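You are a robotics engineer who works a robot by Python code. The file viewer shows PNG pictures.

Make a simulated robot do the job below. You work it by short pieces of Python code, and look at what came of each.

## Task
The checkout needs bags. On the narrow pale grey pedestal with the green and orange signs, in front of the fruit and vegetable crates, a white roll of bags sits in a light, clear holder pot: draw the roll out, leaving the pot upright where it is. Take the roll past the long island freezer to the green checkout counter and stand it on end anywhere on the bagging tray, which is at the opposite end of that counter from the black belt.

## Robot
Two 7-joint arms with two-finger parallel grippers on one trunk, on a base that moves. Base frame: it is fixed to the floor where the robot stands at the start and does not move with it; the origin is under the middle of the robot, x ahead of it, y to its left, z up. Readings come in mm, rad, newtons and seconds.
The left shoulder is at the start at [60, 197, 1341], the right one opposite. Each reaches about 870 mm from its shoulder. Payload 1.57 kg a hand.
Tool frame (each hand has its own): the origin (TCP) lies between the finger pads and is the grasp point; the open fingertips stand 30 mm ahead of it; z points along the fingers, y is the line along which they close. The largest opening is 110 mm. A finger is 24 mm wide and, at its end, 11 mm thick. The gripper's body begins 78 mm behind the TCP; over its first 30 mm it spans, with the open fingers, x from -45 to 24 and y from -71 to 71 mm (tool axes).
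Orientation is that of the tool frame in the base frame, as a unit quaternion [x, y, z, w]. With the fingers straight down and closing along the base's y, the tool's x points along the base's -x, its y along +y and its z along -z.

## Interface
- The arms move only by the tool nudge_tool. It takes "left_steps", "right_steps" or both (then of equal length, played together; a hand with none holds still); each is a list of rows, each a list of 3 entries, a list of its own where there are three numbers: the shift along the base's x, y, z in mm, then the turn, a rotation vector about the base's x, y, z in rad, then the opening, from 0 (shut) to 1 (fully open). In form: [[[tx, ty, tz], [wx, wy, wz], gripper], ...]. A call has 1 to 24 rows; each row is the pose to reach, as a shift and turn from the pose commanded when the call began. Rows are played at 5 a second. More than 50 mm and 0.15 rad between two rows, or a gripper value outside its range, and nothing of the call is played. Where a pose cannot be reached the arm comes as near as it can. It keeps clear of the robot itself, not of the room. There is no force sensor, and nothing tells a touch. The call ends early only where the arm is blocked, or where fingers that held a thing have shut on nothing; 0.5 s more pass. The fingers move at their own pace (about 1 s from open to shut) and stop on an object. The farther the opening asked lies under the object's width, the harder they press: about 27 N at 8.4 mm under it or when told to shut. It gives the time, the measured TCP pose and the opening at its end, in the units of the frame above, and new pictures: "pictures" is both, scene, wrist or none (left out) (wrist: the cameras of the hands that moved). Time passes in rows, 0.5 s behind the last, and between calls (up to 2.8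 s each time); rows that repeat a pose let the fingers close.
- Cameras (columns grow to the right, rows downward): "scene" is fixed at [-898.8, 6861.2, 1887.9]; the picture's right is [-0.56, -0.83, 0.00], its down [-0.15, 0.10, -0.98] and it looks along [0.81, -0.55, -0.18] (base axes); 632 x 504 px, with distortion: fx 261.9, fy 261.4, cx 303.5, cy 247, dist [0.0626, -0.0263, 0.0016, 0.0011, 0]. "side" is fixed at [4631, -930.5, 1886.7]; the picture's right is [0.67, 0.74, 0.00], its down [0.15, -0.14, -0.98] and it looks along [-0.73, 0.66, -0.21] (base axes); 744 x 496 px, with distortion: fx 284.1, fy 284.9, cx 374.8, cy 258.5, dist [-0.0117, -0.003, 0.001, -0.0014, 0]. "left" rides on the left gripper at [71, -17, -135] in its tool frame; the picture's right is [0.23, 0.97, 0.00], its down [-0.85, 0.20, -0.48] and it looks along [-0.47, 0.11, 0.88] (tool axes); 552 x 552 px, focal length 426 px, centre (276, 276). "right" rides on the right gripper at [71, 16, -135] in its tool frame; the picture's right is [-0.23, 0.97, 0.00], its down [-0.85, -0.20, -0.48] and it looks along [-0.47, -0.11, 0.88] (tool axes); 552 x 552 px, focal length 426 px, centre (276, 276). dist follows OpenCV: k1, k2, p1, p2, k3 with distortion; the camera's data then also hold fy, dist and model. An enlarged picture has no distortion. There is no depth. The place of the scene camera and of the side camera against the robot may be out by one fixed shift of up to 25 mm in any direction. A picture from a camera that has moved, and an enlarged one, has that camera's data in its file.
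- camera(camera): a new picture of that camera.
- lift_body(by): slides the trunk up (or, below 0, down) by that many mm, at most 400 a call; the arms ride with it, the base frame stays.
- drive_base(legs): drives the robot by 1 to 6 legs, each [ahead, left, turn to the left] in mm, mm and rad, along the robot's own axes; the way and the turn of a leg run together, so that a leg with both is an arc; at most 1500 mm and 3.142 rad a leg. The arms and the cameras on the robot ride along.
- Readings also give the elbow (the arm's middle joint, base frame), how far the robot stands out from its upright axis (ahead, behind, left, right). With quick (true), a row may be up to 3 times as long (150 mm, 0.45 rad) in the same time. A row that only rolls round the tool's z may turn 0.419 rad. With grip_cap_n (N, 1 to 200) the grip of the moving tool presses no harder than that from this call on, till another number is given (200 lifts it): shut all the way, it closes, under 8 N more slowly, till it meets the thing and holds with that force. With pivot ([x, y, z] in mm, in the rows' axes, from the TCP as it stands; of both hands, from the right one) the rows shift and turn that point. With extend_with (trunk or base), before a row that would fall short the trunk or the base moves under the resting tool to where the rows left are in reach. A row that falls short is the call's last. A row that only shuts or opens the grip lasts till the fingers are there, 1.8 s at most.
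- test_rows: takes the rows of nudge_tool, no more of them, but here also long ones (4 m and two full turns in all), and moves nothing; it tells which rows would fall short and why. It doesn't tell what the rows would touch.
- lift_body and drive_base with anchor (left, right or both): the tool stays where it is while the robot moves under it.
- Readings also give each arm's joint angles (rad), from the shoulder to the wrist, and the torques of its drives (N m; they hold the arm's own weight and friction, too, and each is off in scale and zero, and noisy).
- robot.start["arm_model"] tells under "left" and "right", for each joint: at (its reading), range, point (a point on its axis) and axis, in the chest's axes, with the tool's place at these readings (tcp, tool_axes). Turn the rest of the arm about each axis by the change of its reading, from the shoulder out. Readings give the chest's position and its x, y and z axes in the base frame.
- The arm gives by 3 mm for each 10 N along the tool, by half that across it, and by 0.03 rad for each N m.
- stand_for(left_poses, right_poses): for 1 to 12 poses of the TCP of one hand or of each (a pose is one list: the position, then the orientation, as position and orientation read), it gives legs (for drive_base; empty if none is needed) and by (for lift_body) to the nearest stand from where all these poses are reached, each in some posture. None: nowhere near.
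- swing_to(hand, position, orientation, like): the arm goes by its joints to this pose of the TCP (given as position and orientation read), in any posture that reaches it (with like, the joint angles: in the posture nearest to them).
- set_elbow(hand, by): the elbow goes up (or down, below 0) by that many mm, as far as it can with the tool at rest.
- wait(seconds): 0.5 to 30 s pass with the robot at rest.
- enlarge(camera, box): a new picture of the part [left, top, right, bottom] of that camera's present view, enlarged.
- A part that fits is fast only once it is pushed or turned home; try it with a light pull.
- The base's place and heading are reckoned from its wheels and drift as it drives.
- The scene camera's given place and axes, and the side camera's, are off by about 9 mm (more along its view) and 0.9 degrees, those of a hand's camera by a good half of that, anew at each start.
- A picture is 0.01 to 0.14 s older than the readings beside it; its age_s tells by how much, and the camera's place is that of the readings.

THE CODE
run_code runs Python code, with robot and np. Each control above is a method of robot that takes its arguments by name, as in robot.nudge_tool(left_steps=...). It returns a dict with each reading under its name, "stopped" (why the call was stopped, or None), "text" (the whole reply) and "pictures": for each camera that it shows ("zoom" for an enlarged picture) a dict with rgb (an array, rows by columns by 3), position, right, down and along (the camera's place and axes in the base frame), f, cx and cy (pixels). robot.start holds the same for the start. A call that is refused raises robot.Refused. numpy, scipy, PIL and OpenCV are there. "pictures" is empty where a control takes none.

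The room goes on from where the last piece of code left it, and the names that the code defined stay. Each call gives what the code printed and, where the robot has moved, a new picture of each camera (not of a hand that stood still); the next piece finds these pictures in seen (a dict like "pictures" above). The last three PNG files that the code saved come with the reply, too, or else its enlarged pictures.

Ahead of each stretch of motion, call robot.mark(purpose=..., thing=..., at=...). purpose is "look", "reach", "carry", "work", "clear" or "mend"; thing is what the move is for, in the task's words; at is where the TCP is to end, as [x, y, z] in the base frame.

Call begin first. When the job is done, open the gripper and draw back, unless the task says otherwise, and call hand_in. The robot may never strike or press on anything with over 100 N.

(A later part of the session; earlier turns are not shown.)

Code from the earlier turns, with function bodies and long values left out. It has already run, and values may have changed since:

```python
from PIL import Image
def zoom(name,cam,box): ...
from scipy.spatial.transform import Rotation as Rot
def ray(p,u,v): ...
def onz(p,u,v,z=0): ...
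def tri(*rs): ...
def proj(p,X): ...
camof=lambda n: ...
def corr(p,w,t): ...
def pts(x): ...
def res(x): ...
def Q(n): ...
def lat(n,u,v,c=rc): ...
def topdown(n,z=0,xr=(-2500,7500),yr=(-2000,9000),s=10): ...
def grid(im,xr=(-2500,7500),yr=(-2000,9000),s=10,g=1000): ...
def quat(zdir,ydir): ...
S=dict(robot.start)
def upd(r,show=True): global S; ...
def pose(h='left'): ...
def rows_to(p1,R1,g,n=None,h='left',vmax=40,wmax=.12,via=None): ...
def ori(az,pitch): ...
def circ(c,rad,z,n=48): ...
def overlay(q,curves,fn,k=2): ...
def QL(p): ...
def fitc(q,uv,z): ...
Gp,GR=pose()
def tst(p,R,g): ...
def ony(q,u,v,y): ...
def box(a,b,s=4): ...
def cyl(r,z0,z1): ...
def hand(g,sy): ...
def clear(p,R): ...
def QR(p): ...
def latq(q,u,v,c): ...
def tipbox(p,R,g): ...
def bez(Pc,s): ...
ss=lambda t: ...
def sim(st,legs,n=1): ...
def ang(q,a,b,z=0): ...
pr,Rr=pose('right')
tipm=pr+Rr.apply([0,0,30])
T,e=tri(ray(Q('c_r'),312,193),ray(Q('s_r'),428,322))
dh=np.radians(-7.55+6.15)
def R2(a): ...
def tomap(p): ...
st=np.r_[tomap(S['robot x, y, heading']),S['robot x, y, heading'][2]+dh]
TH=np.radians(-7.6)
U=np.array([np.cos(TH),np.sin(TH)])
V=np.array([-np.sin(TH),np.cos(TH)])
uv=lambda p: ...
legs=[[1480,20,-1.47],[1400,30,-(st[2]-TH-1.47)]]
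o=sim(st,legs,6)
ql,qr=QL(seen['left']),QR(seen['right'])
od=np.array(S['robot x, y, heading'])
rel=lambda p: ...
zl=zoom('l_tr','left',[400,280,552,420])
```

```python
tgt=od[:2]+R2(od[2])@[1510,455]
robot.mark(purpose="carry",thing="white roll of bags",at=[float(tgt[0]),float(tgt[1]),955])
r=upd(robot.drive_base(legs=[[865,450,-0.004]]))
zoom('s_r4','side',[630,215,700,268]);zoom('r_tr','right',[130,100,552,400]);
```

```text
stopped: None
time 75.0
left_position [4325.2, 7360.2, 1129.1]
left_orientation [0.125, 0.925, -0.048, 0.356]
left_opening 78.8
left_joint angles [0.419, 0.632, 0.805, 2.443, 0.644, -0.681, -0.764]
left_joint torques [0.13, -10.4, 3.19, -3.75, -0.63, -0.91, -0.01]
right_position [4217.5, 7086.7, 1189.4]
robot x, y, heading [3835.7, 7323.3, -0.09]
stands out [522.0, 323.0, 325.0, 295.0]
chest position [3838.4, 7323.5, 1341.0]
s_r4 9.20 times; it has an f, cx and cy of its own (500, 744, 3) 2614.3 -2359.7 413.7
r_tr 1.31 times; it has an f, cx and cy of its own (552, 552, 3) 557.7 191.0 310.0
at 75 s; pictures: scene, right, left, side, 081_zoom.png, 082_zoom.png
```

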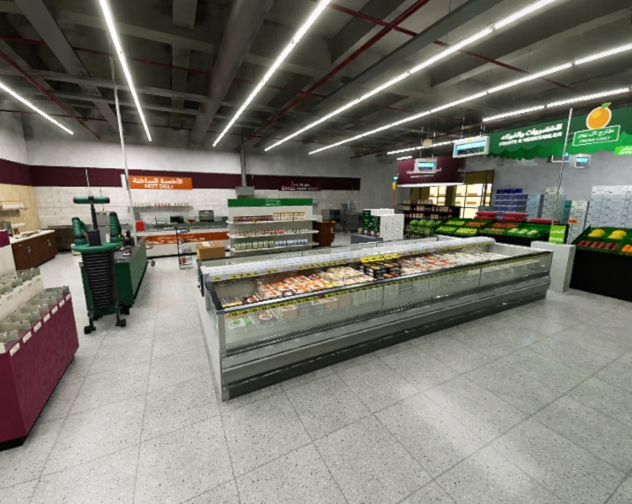

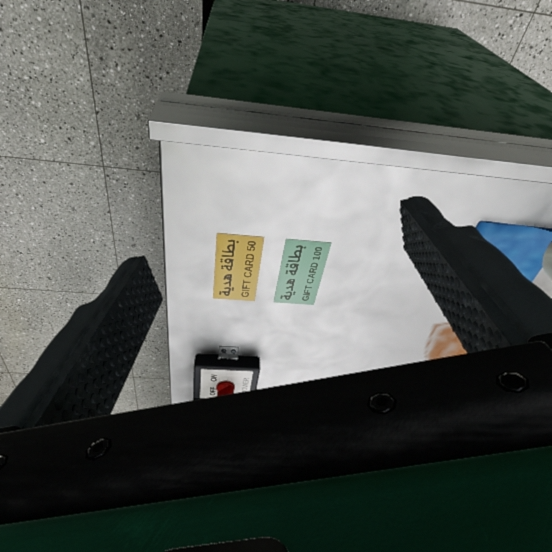

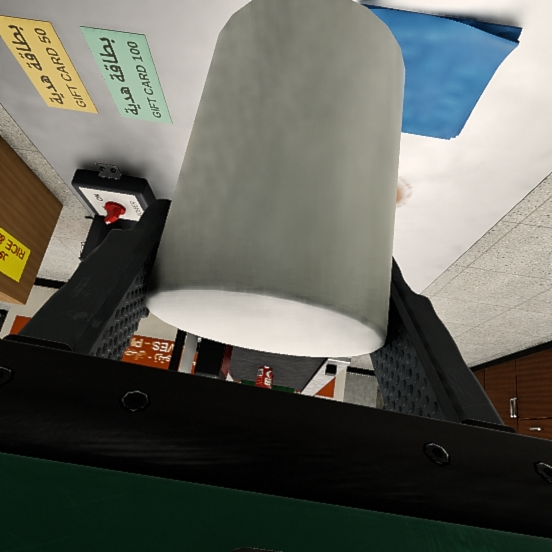

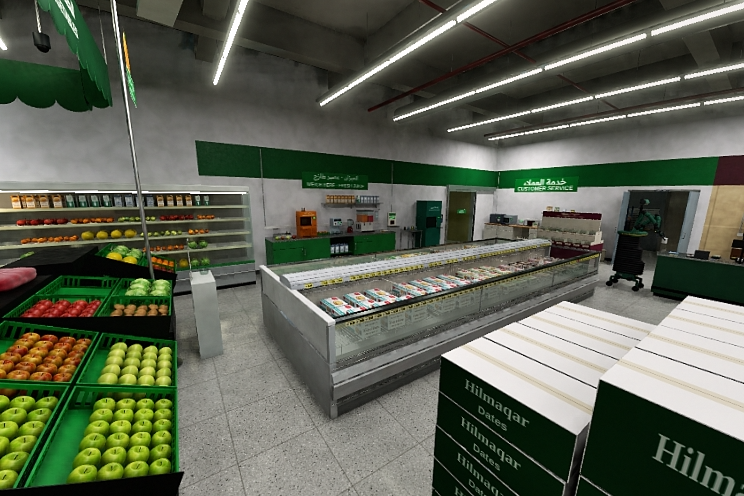

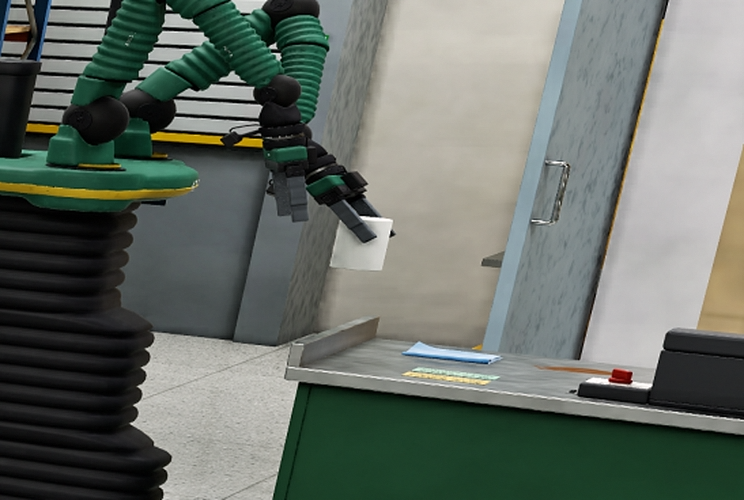

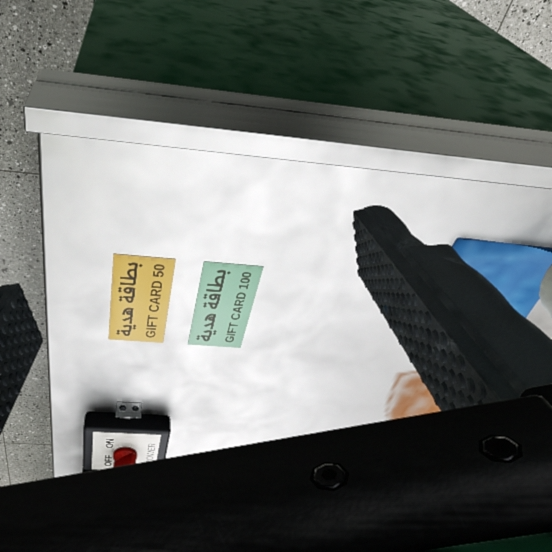

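```python
ql,qr=QL(seen['left']),QR(seen['right']);od=np.array(S['robot x, y, heading']);pl,Rl=pose('left');ql_arr,qr_arr=ql,qr
rel3=lambda p:np.r_[rel(p),round(p[2],1)]
pairs=[((80,26),(285,239)),((145,35),(331,242)),((173,124),(314,305)),((121,117),(274,303)),((98,113),(255,301)),((48,107),(213,299)),((51,22),(264,236))]
for nm,(A,B) in dict(corr=(ql,qr),raw=(seen['left'],seen['right'])).items():
    for a,b in pairs:
        X,e=tri(ray(A,*a),ray(B,*b));print(nm,rel3(X),e)
print('cloth',rel3(onz(qr,479,222,865)),rel3(onz(ql,521,28,865)),'lip',rel3(onz(qr,149,121,911)),rel3(onz(qr,149,139,911)),rel3(onz(qr,550,182,911)),'stain',rel3(onz(qr,434,325,861)),'switch',rel3(onz(qr,240,347,861)))
# roll in hand
def onplane_fit(q,uv,z): return fitc(q,np.array(uv,float),z)
topuv=[(147,303),(170,292),(220,288),(280,295),(340,313),(385,342),(360,355),(320,357),(260,351),(200,336),(165,321)]
for dz in(19,21,23):print('top',dz,fitc(ql,topuv,pl[2]+dz)[0]-[pl[0],pl[1],0])
botuv=[(221,28),(235,12),(252,0),(354,1),(376,16),(394,36),(404,60)]
for dz in(-85,-88,-91):print('bot',dz,fitc(ql,botuv,pl[2]+dz)[0]-[pl[0],pl[1],0])
print('tilt',(Rl*GR.inv()).apply([0,0,1]))
xr=(4200,4900);yr=(6900,7700)
Image.fromarray(np.hstack([grid(topdown(q,861,xr,yr,1.5),xr,yr,1.5,100) for q in(ql,qr)])).save('m1.png')
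Image.fromarray(zoom('s_r5','side',[654,230,686,258])['rgb']).save('b.png')
```

```text
corr [ 623.  -145.   866.2] [0.6, 0.6]
corr [624.  -84.  866.7] [1.5, 1.5]
corr [739.  -85.  868.9] [1.0, 1.0]
corr [ 736.  -145.   871.1] [0.4, 0.4]
corr [ 736.  -173.   869.8] [0.6, 0.6]
corr [ 736.  -233.   870.3] [0.5, 0.5]
corr [ 622.  -172.   865.8] [1.3, 1.3]
raw [ 626.  -144.   865.4] [0.8, 0.8]
raw [627.  -83.  865.7] [0.1, 0.1]
raw [743.  -84.  867.9] [0.3, 0.3]
raw [ 740.  -145.   870.3] [0.8, 0.8]
raw [ 739. -172.  869.] [0.7, 0.7]
raw [ 739.  -233.   869.6] [0.7, 0.7]
raw [ 625. -171.  865.] [0.2, 0.2]
cloth [574. 101. 865.] [582. 227. 865.] lip [ 465. -297.  911.] [ 483. -299.  911.] [488. 122. 911.] stain [778. 121. 861.] switch [ 853. -186.  861.]
top 19 [15.699 -5.619 44.613]
top 21 [ 7.088 -4.262 42.177]
top 23 [-1.523 -2.904 39.74 ]
bot -85 [-2.664 -3.137 40.432]
bot -88 [ 0.309 -3.614 41.295]
bot -91 [ 3.281 -4.092 42.157]
tilt [-0.008  0.005  1.   ]
s_r5 14.46 times; it has an f, cx and cy of its own (500, 744, 3) 4109.2 -3993.3 468.7
at 75 s; pictures: m1.png, b.png
```

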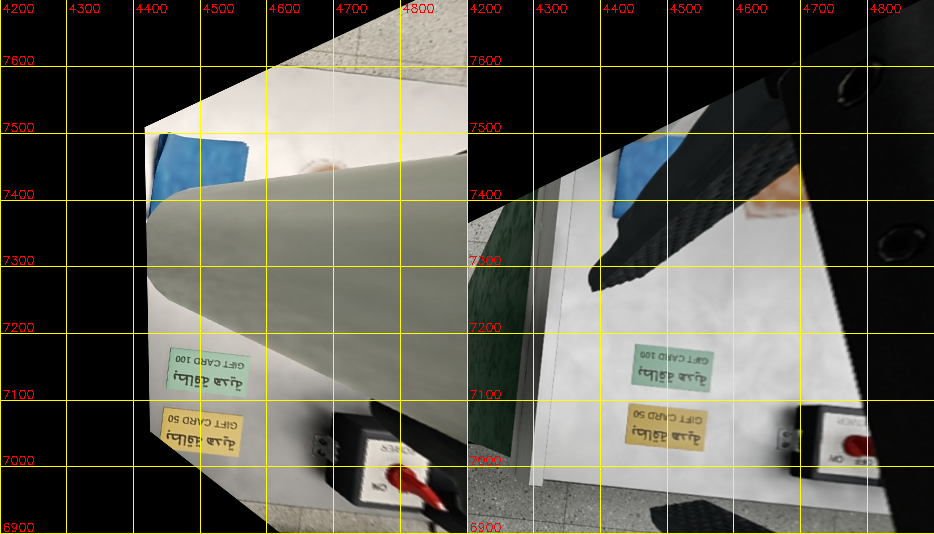

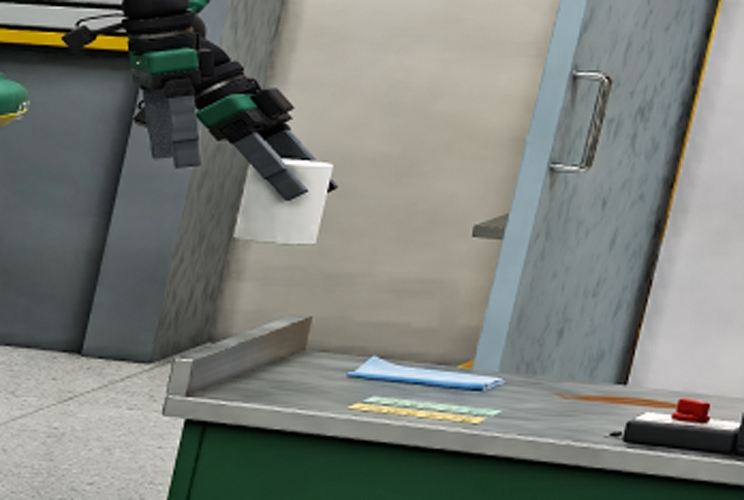

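```python
spot=od[:2]+R2(od[2])@[650,8]
Rt=Rot.from_rotvec([0,0,(Rl*GR.inv()).as_rotvec()[2]])*GR
robot.mark(purpose="carry",thing="white roll of bags",at=[float(spot[0]),float(spot[1]),953])
hov=np.r_[spot,972]
rw=rows_to(hov,Rt,0.0,via=np.r_[spot,1115],n=12)
t=robot.test_rows(left_steps=rw+[[(np.r_[spot,945]-pl).tolist(),rw[-1][1],0]])['text'];print(t)
if 'every row' in t:
    r=upd(robot.nudge_tool(left_steps=rw));print(hov)
    zoom('s_r6','side',[660,238,684,262]);zoom('r_tr2','right',[300,180,500,380]);
```

```text
every row is in reach
stopped: None
time 78.0
left_position [4483.4, 7270.3, 972.7]
left_orientation [0.124, 0.926, -0.046, 0.352]
left_opening 78.8
left_joint angles [0.033, 1.292, 0.548, 1.539, 0.728, -0.555, -1.045]
left_joint torques [0.4, -17.74, 4.28, -4.53, -0.65, -0.62, 0.02]
right_position [4215.4, 7084.9, 1191.0]
robot x, y, heading [3835.7, 7323.2, -0.09]
stands out [688.0, 323.0, 280.0, 295.0]
chest position [3838.9, 7323.8, 1340.1]
[4483.788 7272.847  972.   ]
s_r6 14.46 times; it has an f, cx and cy of its own (500, 744, 3) 4109.2 -4023.5 380.2
r_tr2 2.76 times; it has an f, cx and cy of its own (552, 552, 3) 1176.6 -66.2 265.0
at 78 s; pictures: scene, left, side, 087_zoom.png, 088_zoom.png
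```

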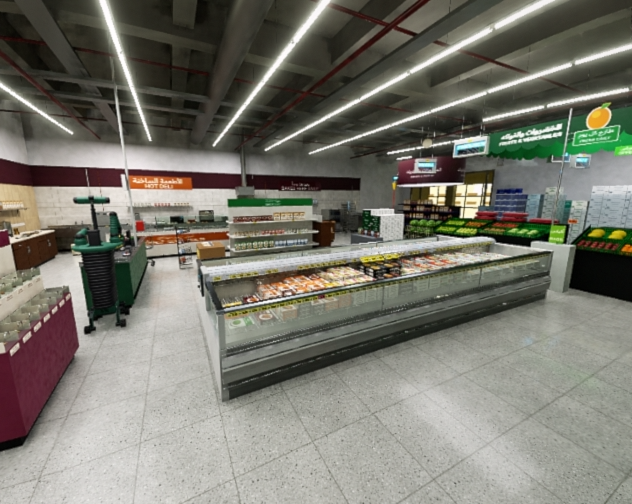

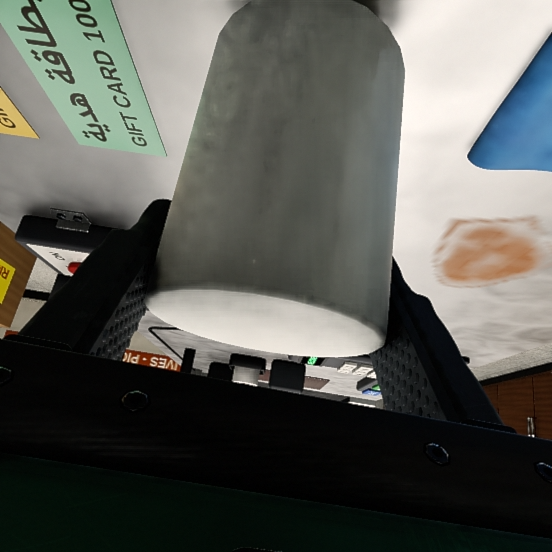

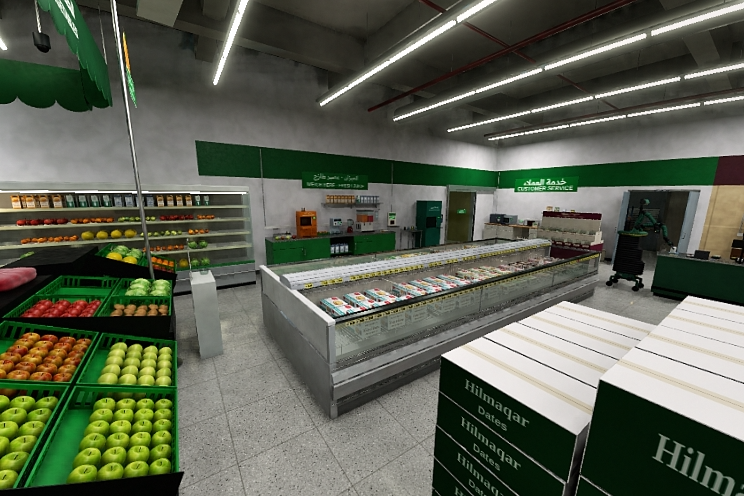

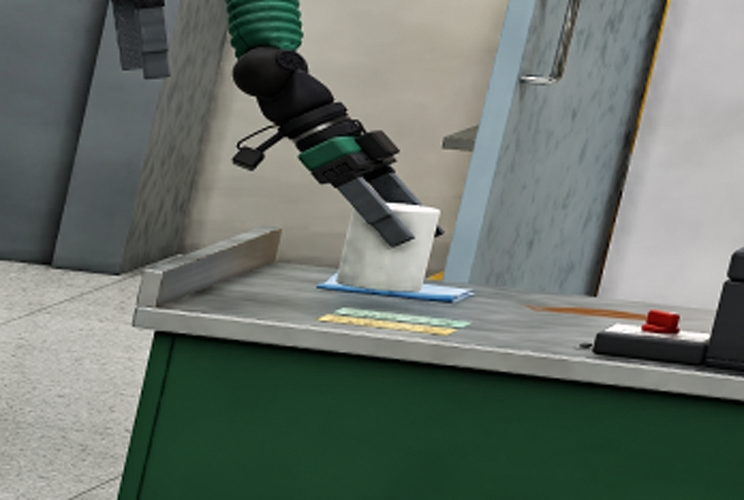

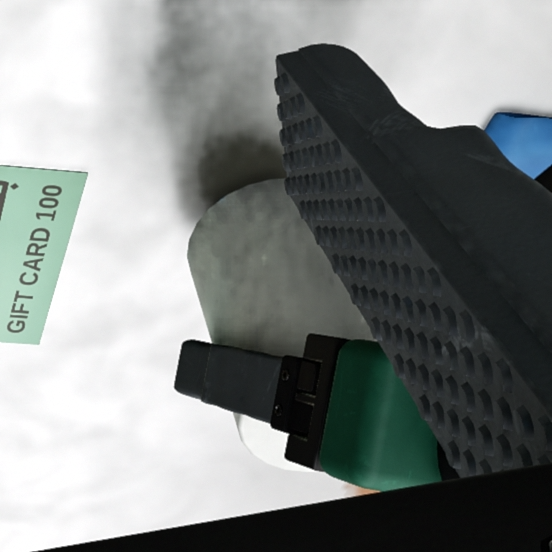

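```python
ql2=QL(seen['left']);pl,Rl=pose('left')
for a,b in[((173,124),(166,156)),((121,117),(80,145)),((98,113),(39,138))]:
    X,e=tri(ray(ql_arr,*a),ray(ql2,*b));print(rel3(X),e)
# side camera: roll bottom against the cards, at known spacing across the counter
q=Q('s_r6');card=onz(q,404,316,861.5)   # far edge of the green card
o,d=ray(q,380,288);vv=card[:2]@V+90;X=o+d*(vv-o[:2]@V)/(d[:2]@V);print('gap',X[2]-861.5)
o,d=ray(q,397,205);X2=o+d*(vv-o[:2]@V)/(d[:2]@V);print('roll height',X2[2]-X[2])
```

```text
[745.  -88.  865.5] [1.1, 1.1]
[ 748.  -152.   862.5] [0.3, 0.3]
[ 743.  -177.   864.7] [0.1, 0.1]
gap 22.23702010171712
roll height 113.23538289022451
at 78 s; pictures: none, as the robot has not moved
```

```python
robot.mark(purpose="carry",thing="white roll of bags",at=[float(pl[0]),float(pl[1]),949.5])
r=upd(robot.nudge_tool(left_steps=[[[0,0,-z],[0,0,0],0] for z in(5,12,17.5,21,23.5)]))
zoom('s_r7','side',[660,238,684,262]);zoom('r_tr3','right',[300,180,500,380]);
```

```text
stopped: None
time 79.4
left_position [4483.9, 7272.9, 951.9]
left_orientation [0.124, 0.926, -0.047, 0.354]
left_opening 78.8
left_joint angles [0.033, 1.36, 0.545, 1.496, 0.665, -0.564, -1.014]
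left_joint torques [-0.14, -15.48, 3.25, -3.03, -0.41, -0.51, -0.01]
right_position [4216.2, 7086.0, 1189.7]
robot x, y, heading [3835.7, 7323.2, -0.09]
stands out [687.0, 323.0, 280.0, 295.0]
chest position [3837.6, 7323.0, 1340.8]
s_r7 14.46 times; it has an f, cx and cy of its own (500, 744, 3) 4109.2 -4023.5 380.2
r_tr3 2.76 times; it has an f, cx and cy of its own (552, 552, 3) 1176.6 -66.2 265.0
at 79 s; pictures: scene, left, side, 091_zoom.png, 092_zoom.png
```

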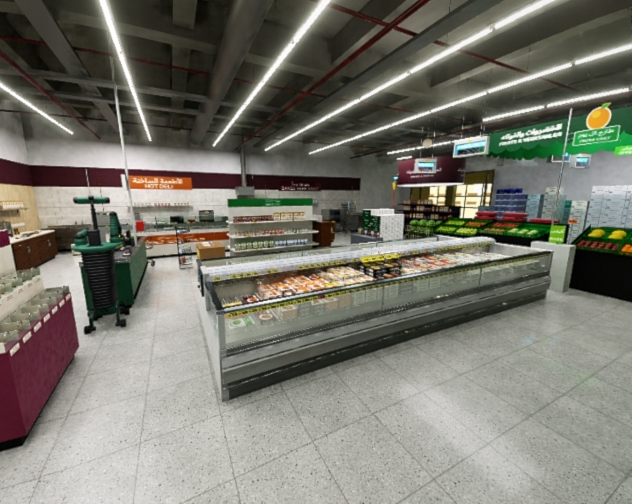

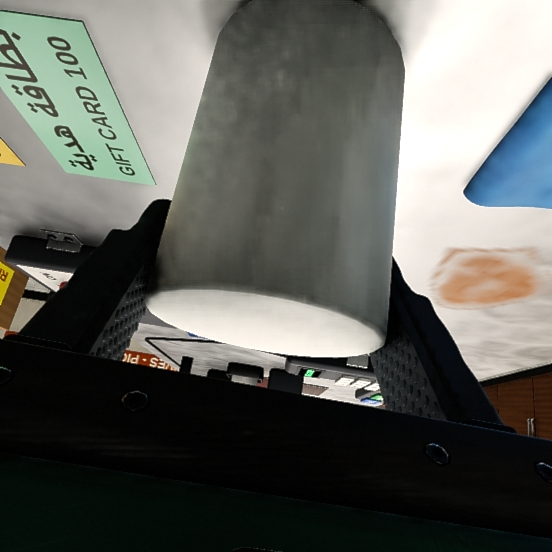

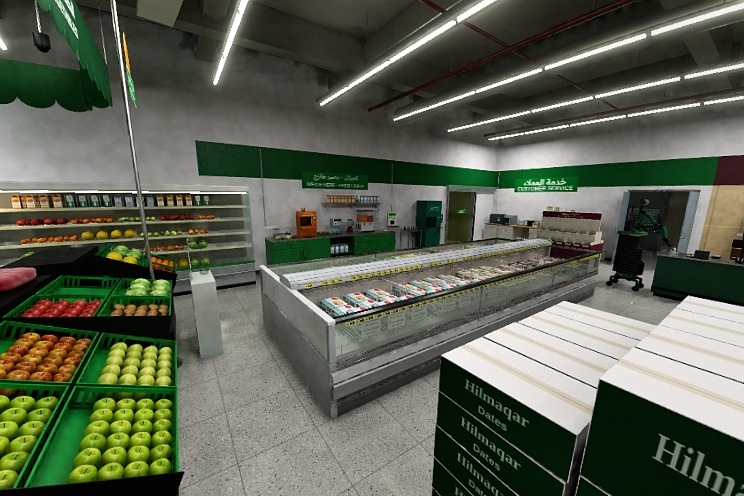

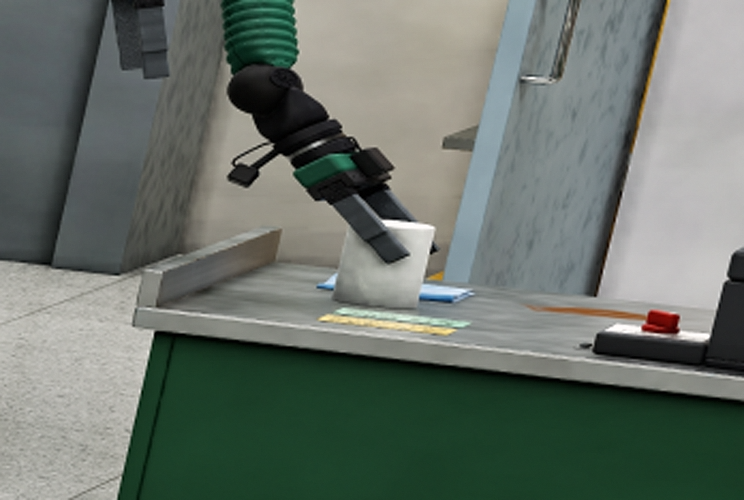

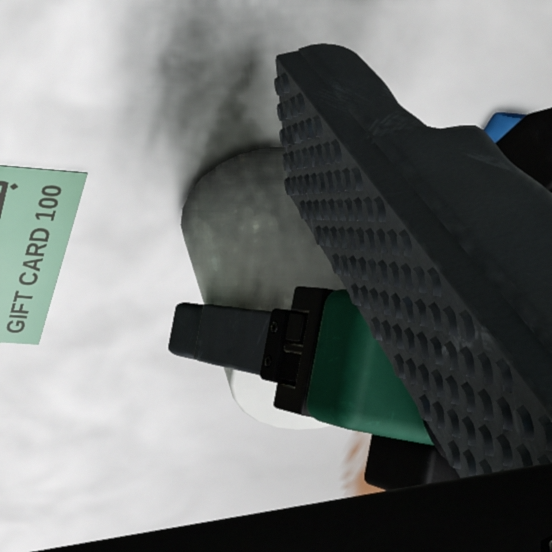

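```python
pl,Rl=pose('left');back=pl-190*Rl.apply([0,0,1])+[0,0,20]
robot.mark(purpose="clear",thing="white roll of bags",at=back.tolist())
r=upd(robot.nudge_tool(left_steps=[[[0,0,0],[0,0,0],1.0]]+rows_to(back,None,1.0,n=9)))
zoom('s_r8','side',[656,232,692,264]);zoom('r_tr4','right',[130,100,552,400]);zoom('s_pot','side',[186,240,222,284]);
```

```text
stopped: None
time 82.0
left_position [4360.3, 7306.5, 1111.7]
left_orientation [0.125, 0.927, -0.045, 0.35]
left_opening 109.9
left_joint angles [0.222, 0.77, 0.742, 2.222, 0.806, -0.695, -0.894]
left_joint torques [-0.5, -11.14, 3.09, -3.75, -0.29, -0.5, -0.06]
right_position [4216.6, 7085.9, 1189.5]
robot x, y, heading [3835.7, 7323.2, -0.09]
stands out [564.0, 323.0, 296.0, 295.0]
chest position [3837.1, 7323.7, 1342.9]
s_r8 14.46 times; it has an f, cx and cy of its own (500, 744, 3) 4109.2 -4055.5 410.4
r_tr4 1.31 times; it has an f, cx and cy of its own (552, 552, 3) 557.7 191.0 310.0
s_pot 11.37 times; it has an f, cx and cy of its own (500, 744, 3) 3230.9 2318.6 211.7
at 82 s; pictures: scene, left, side, 095_zoom.png, 096_zoom.png, 097_zoom.png
```

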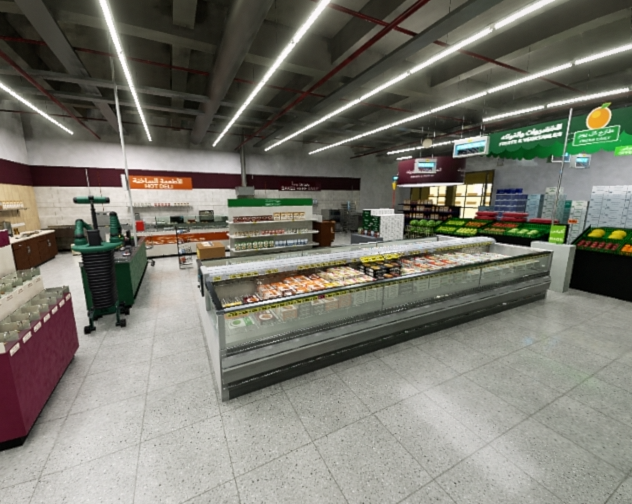

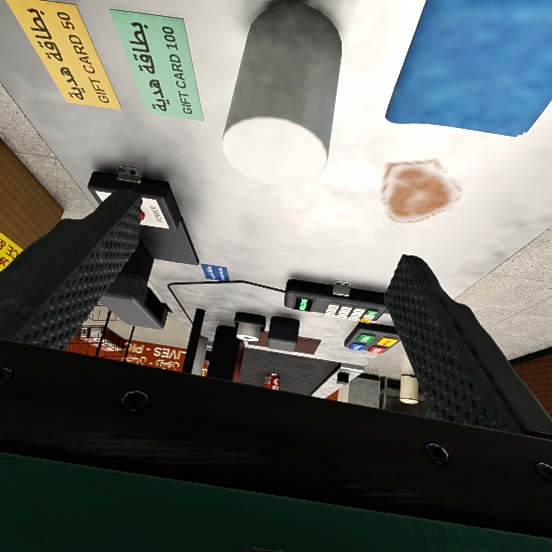

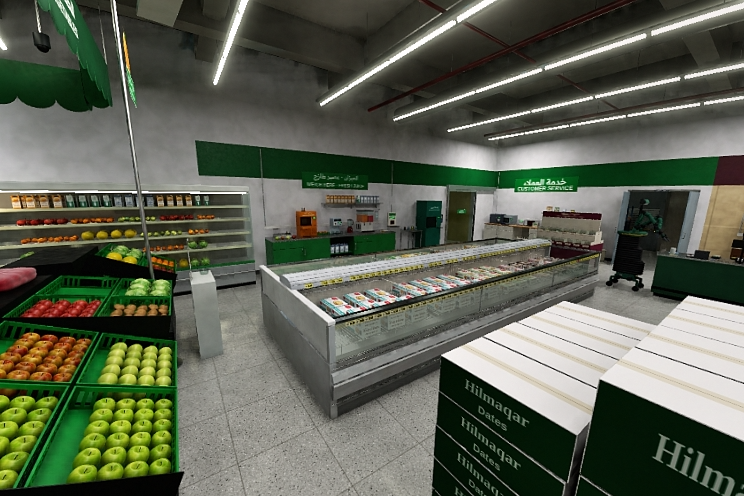

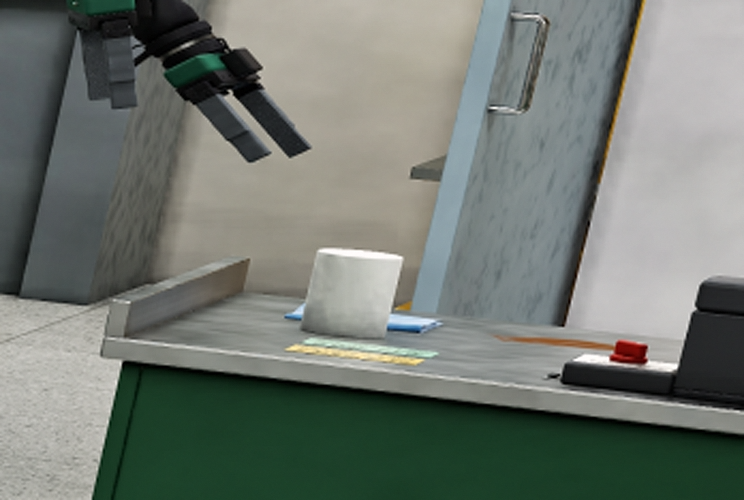

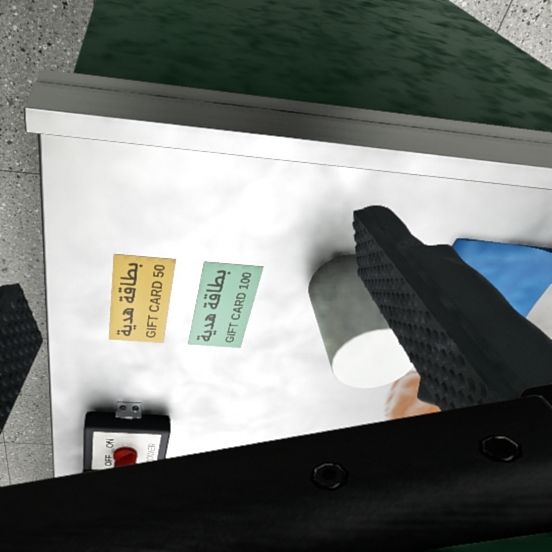

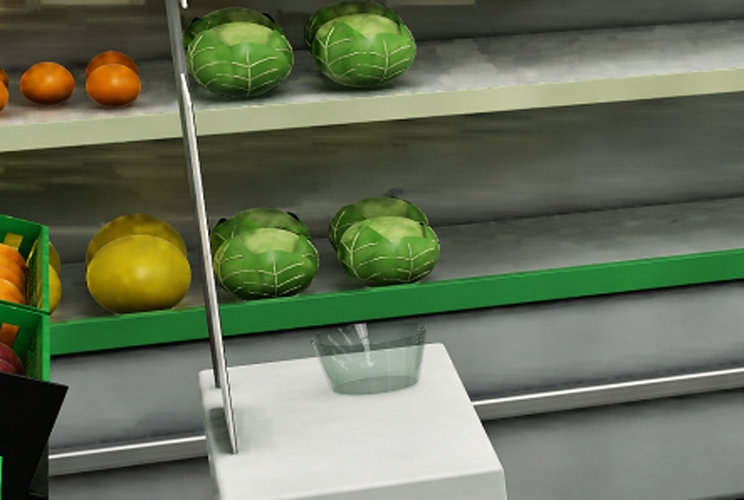

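Request:
hand_in()

```text
Handed in.
```

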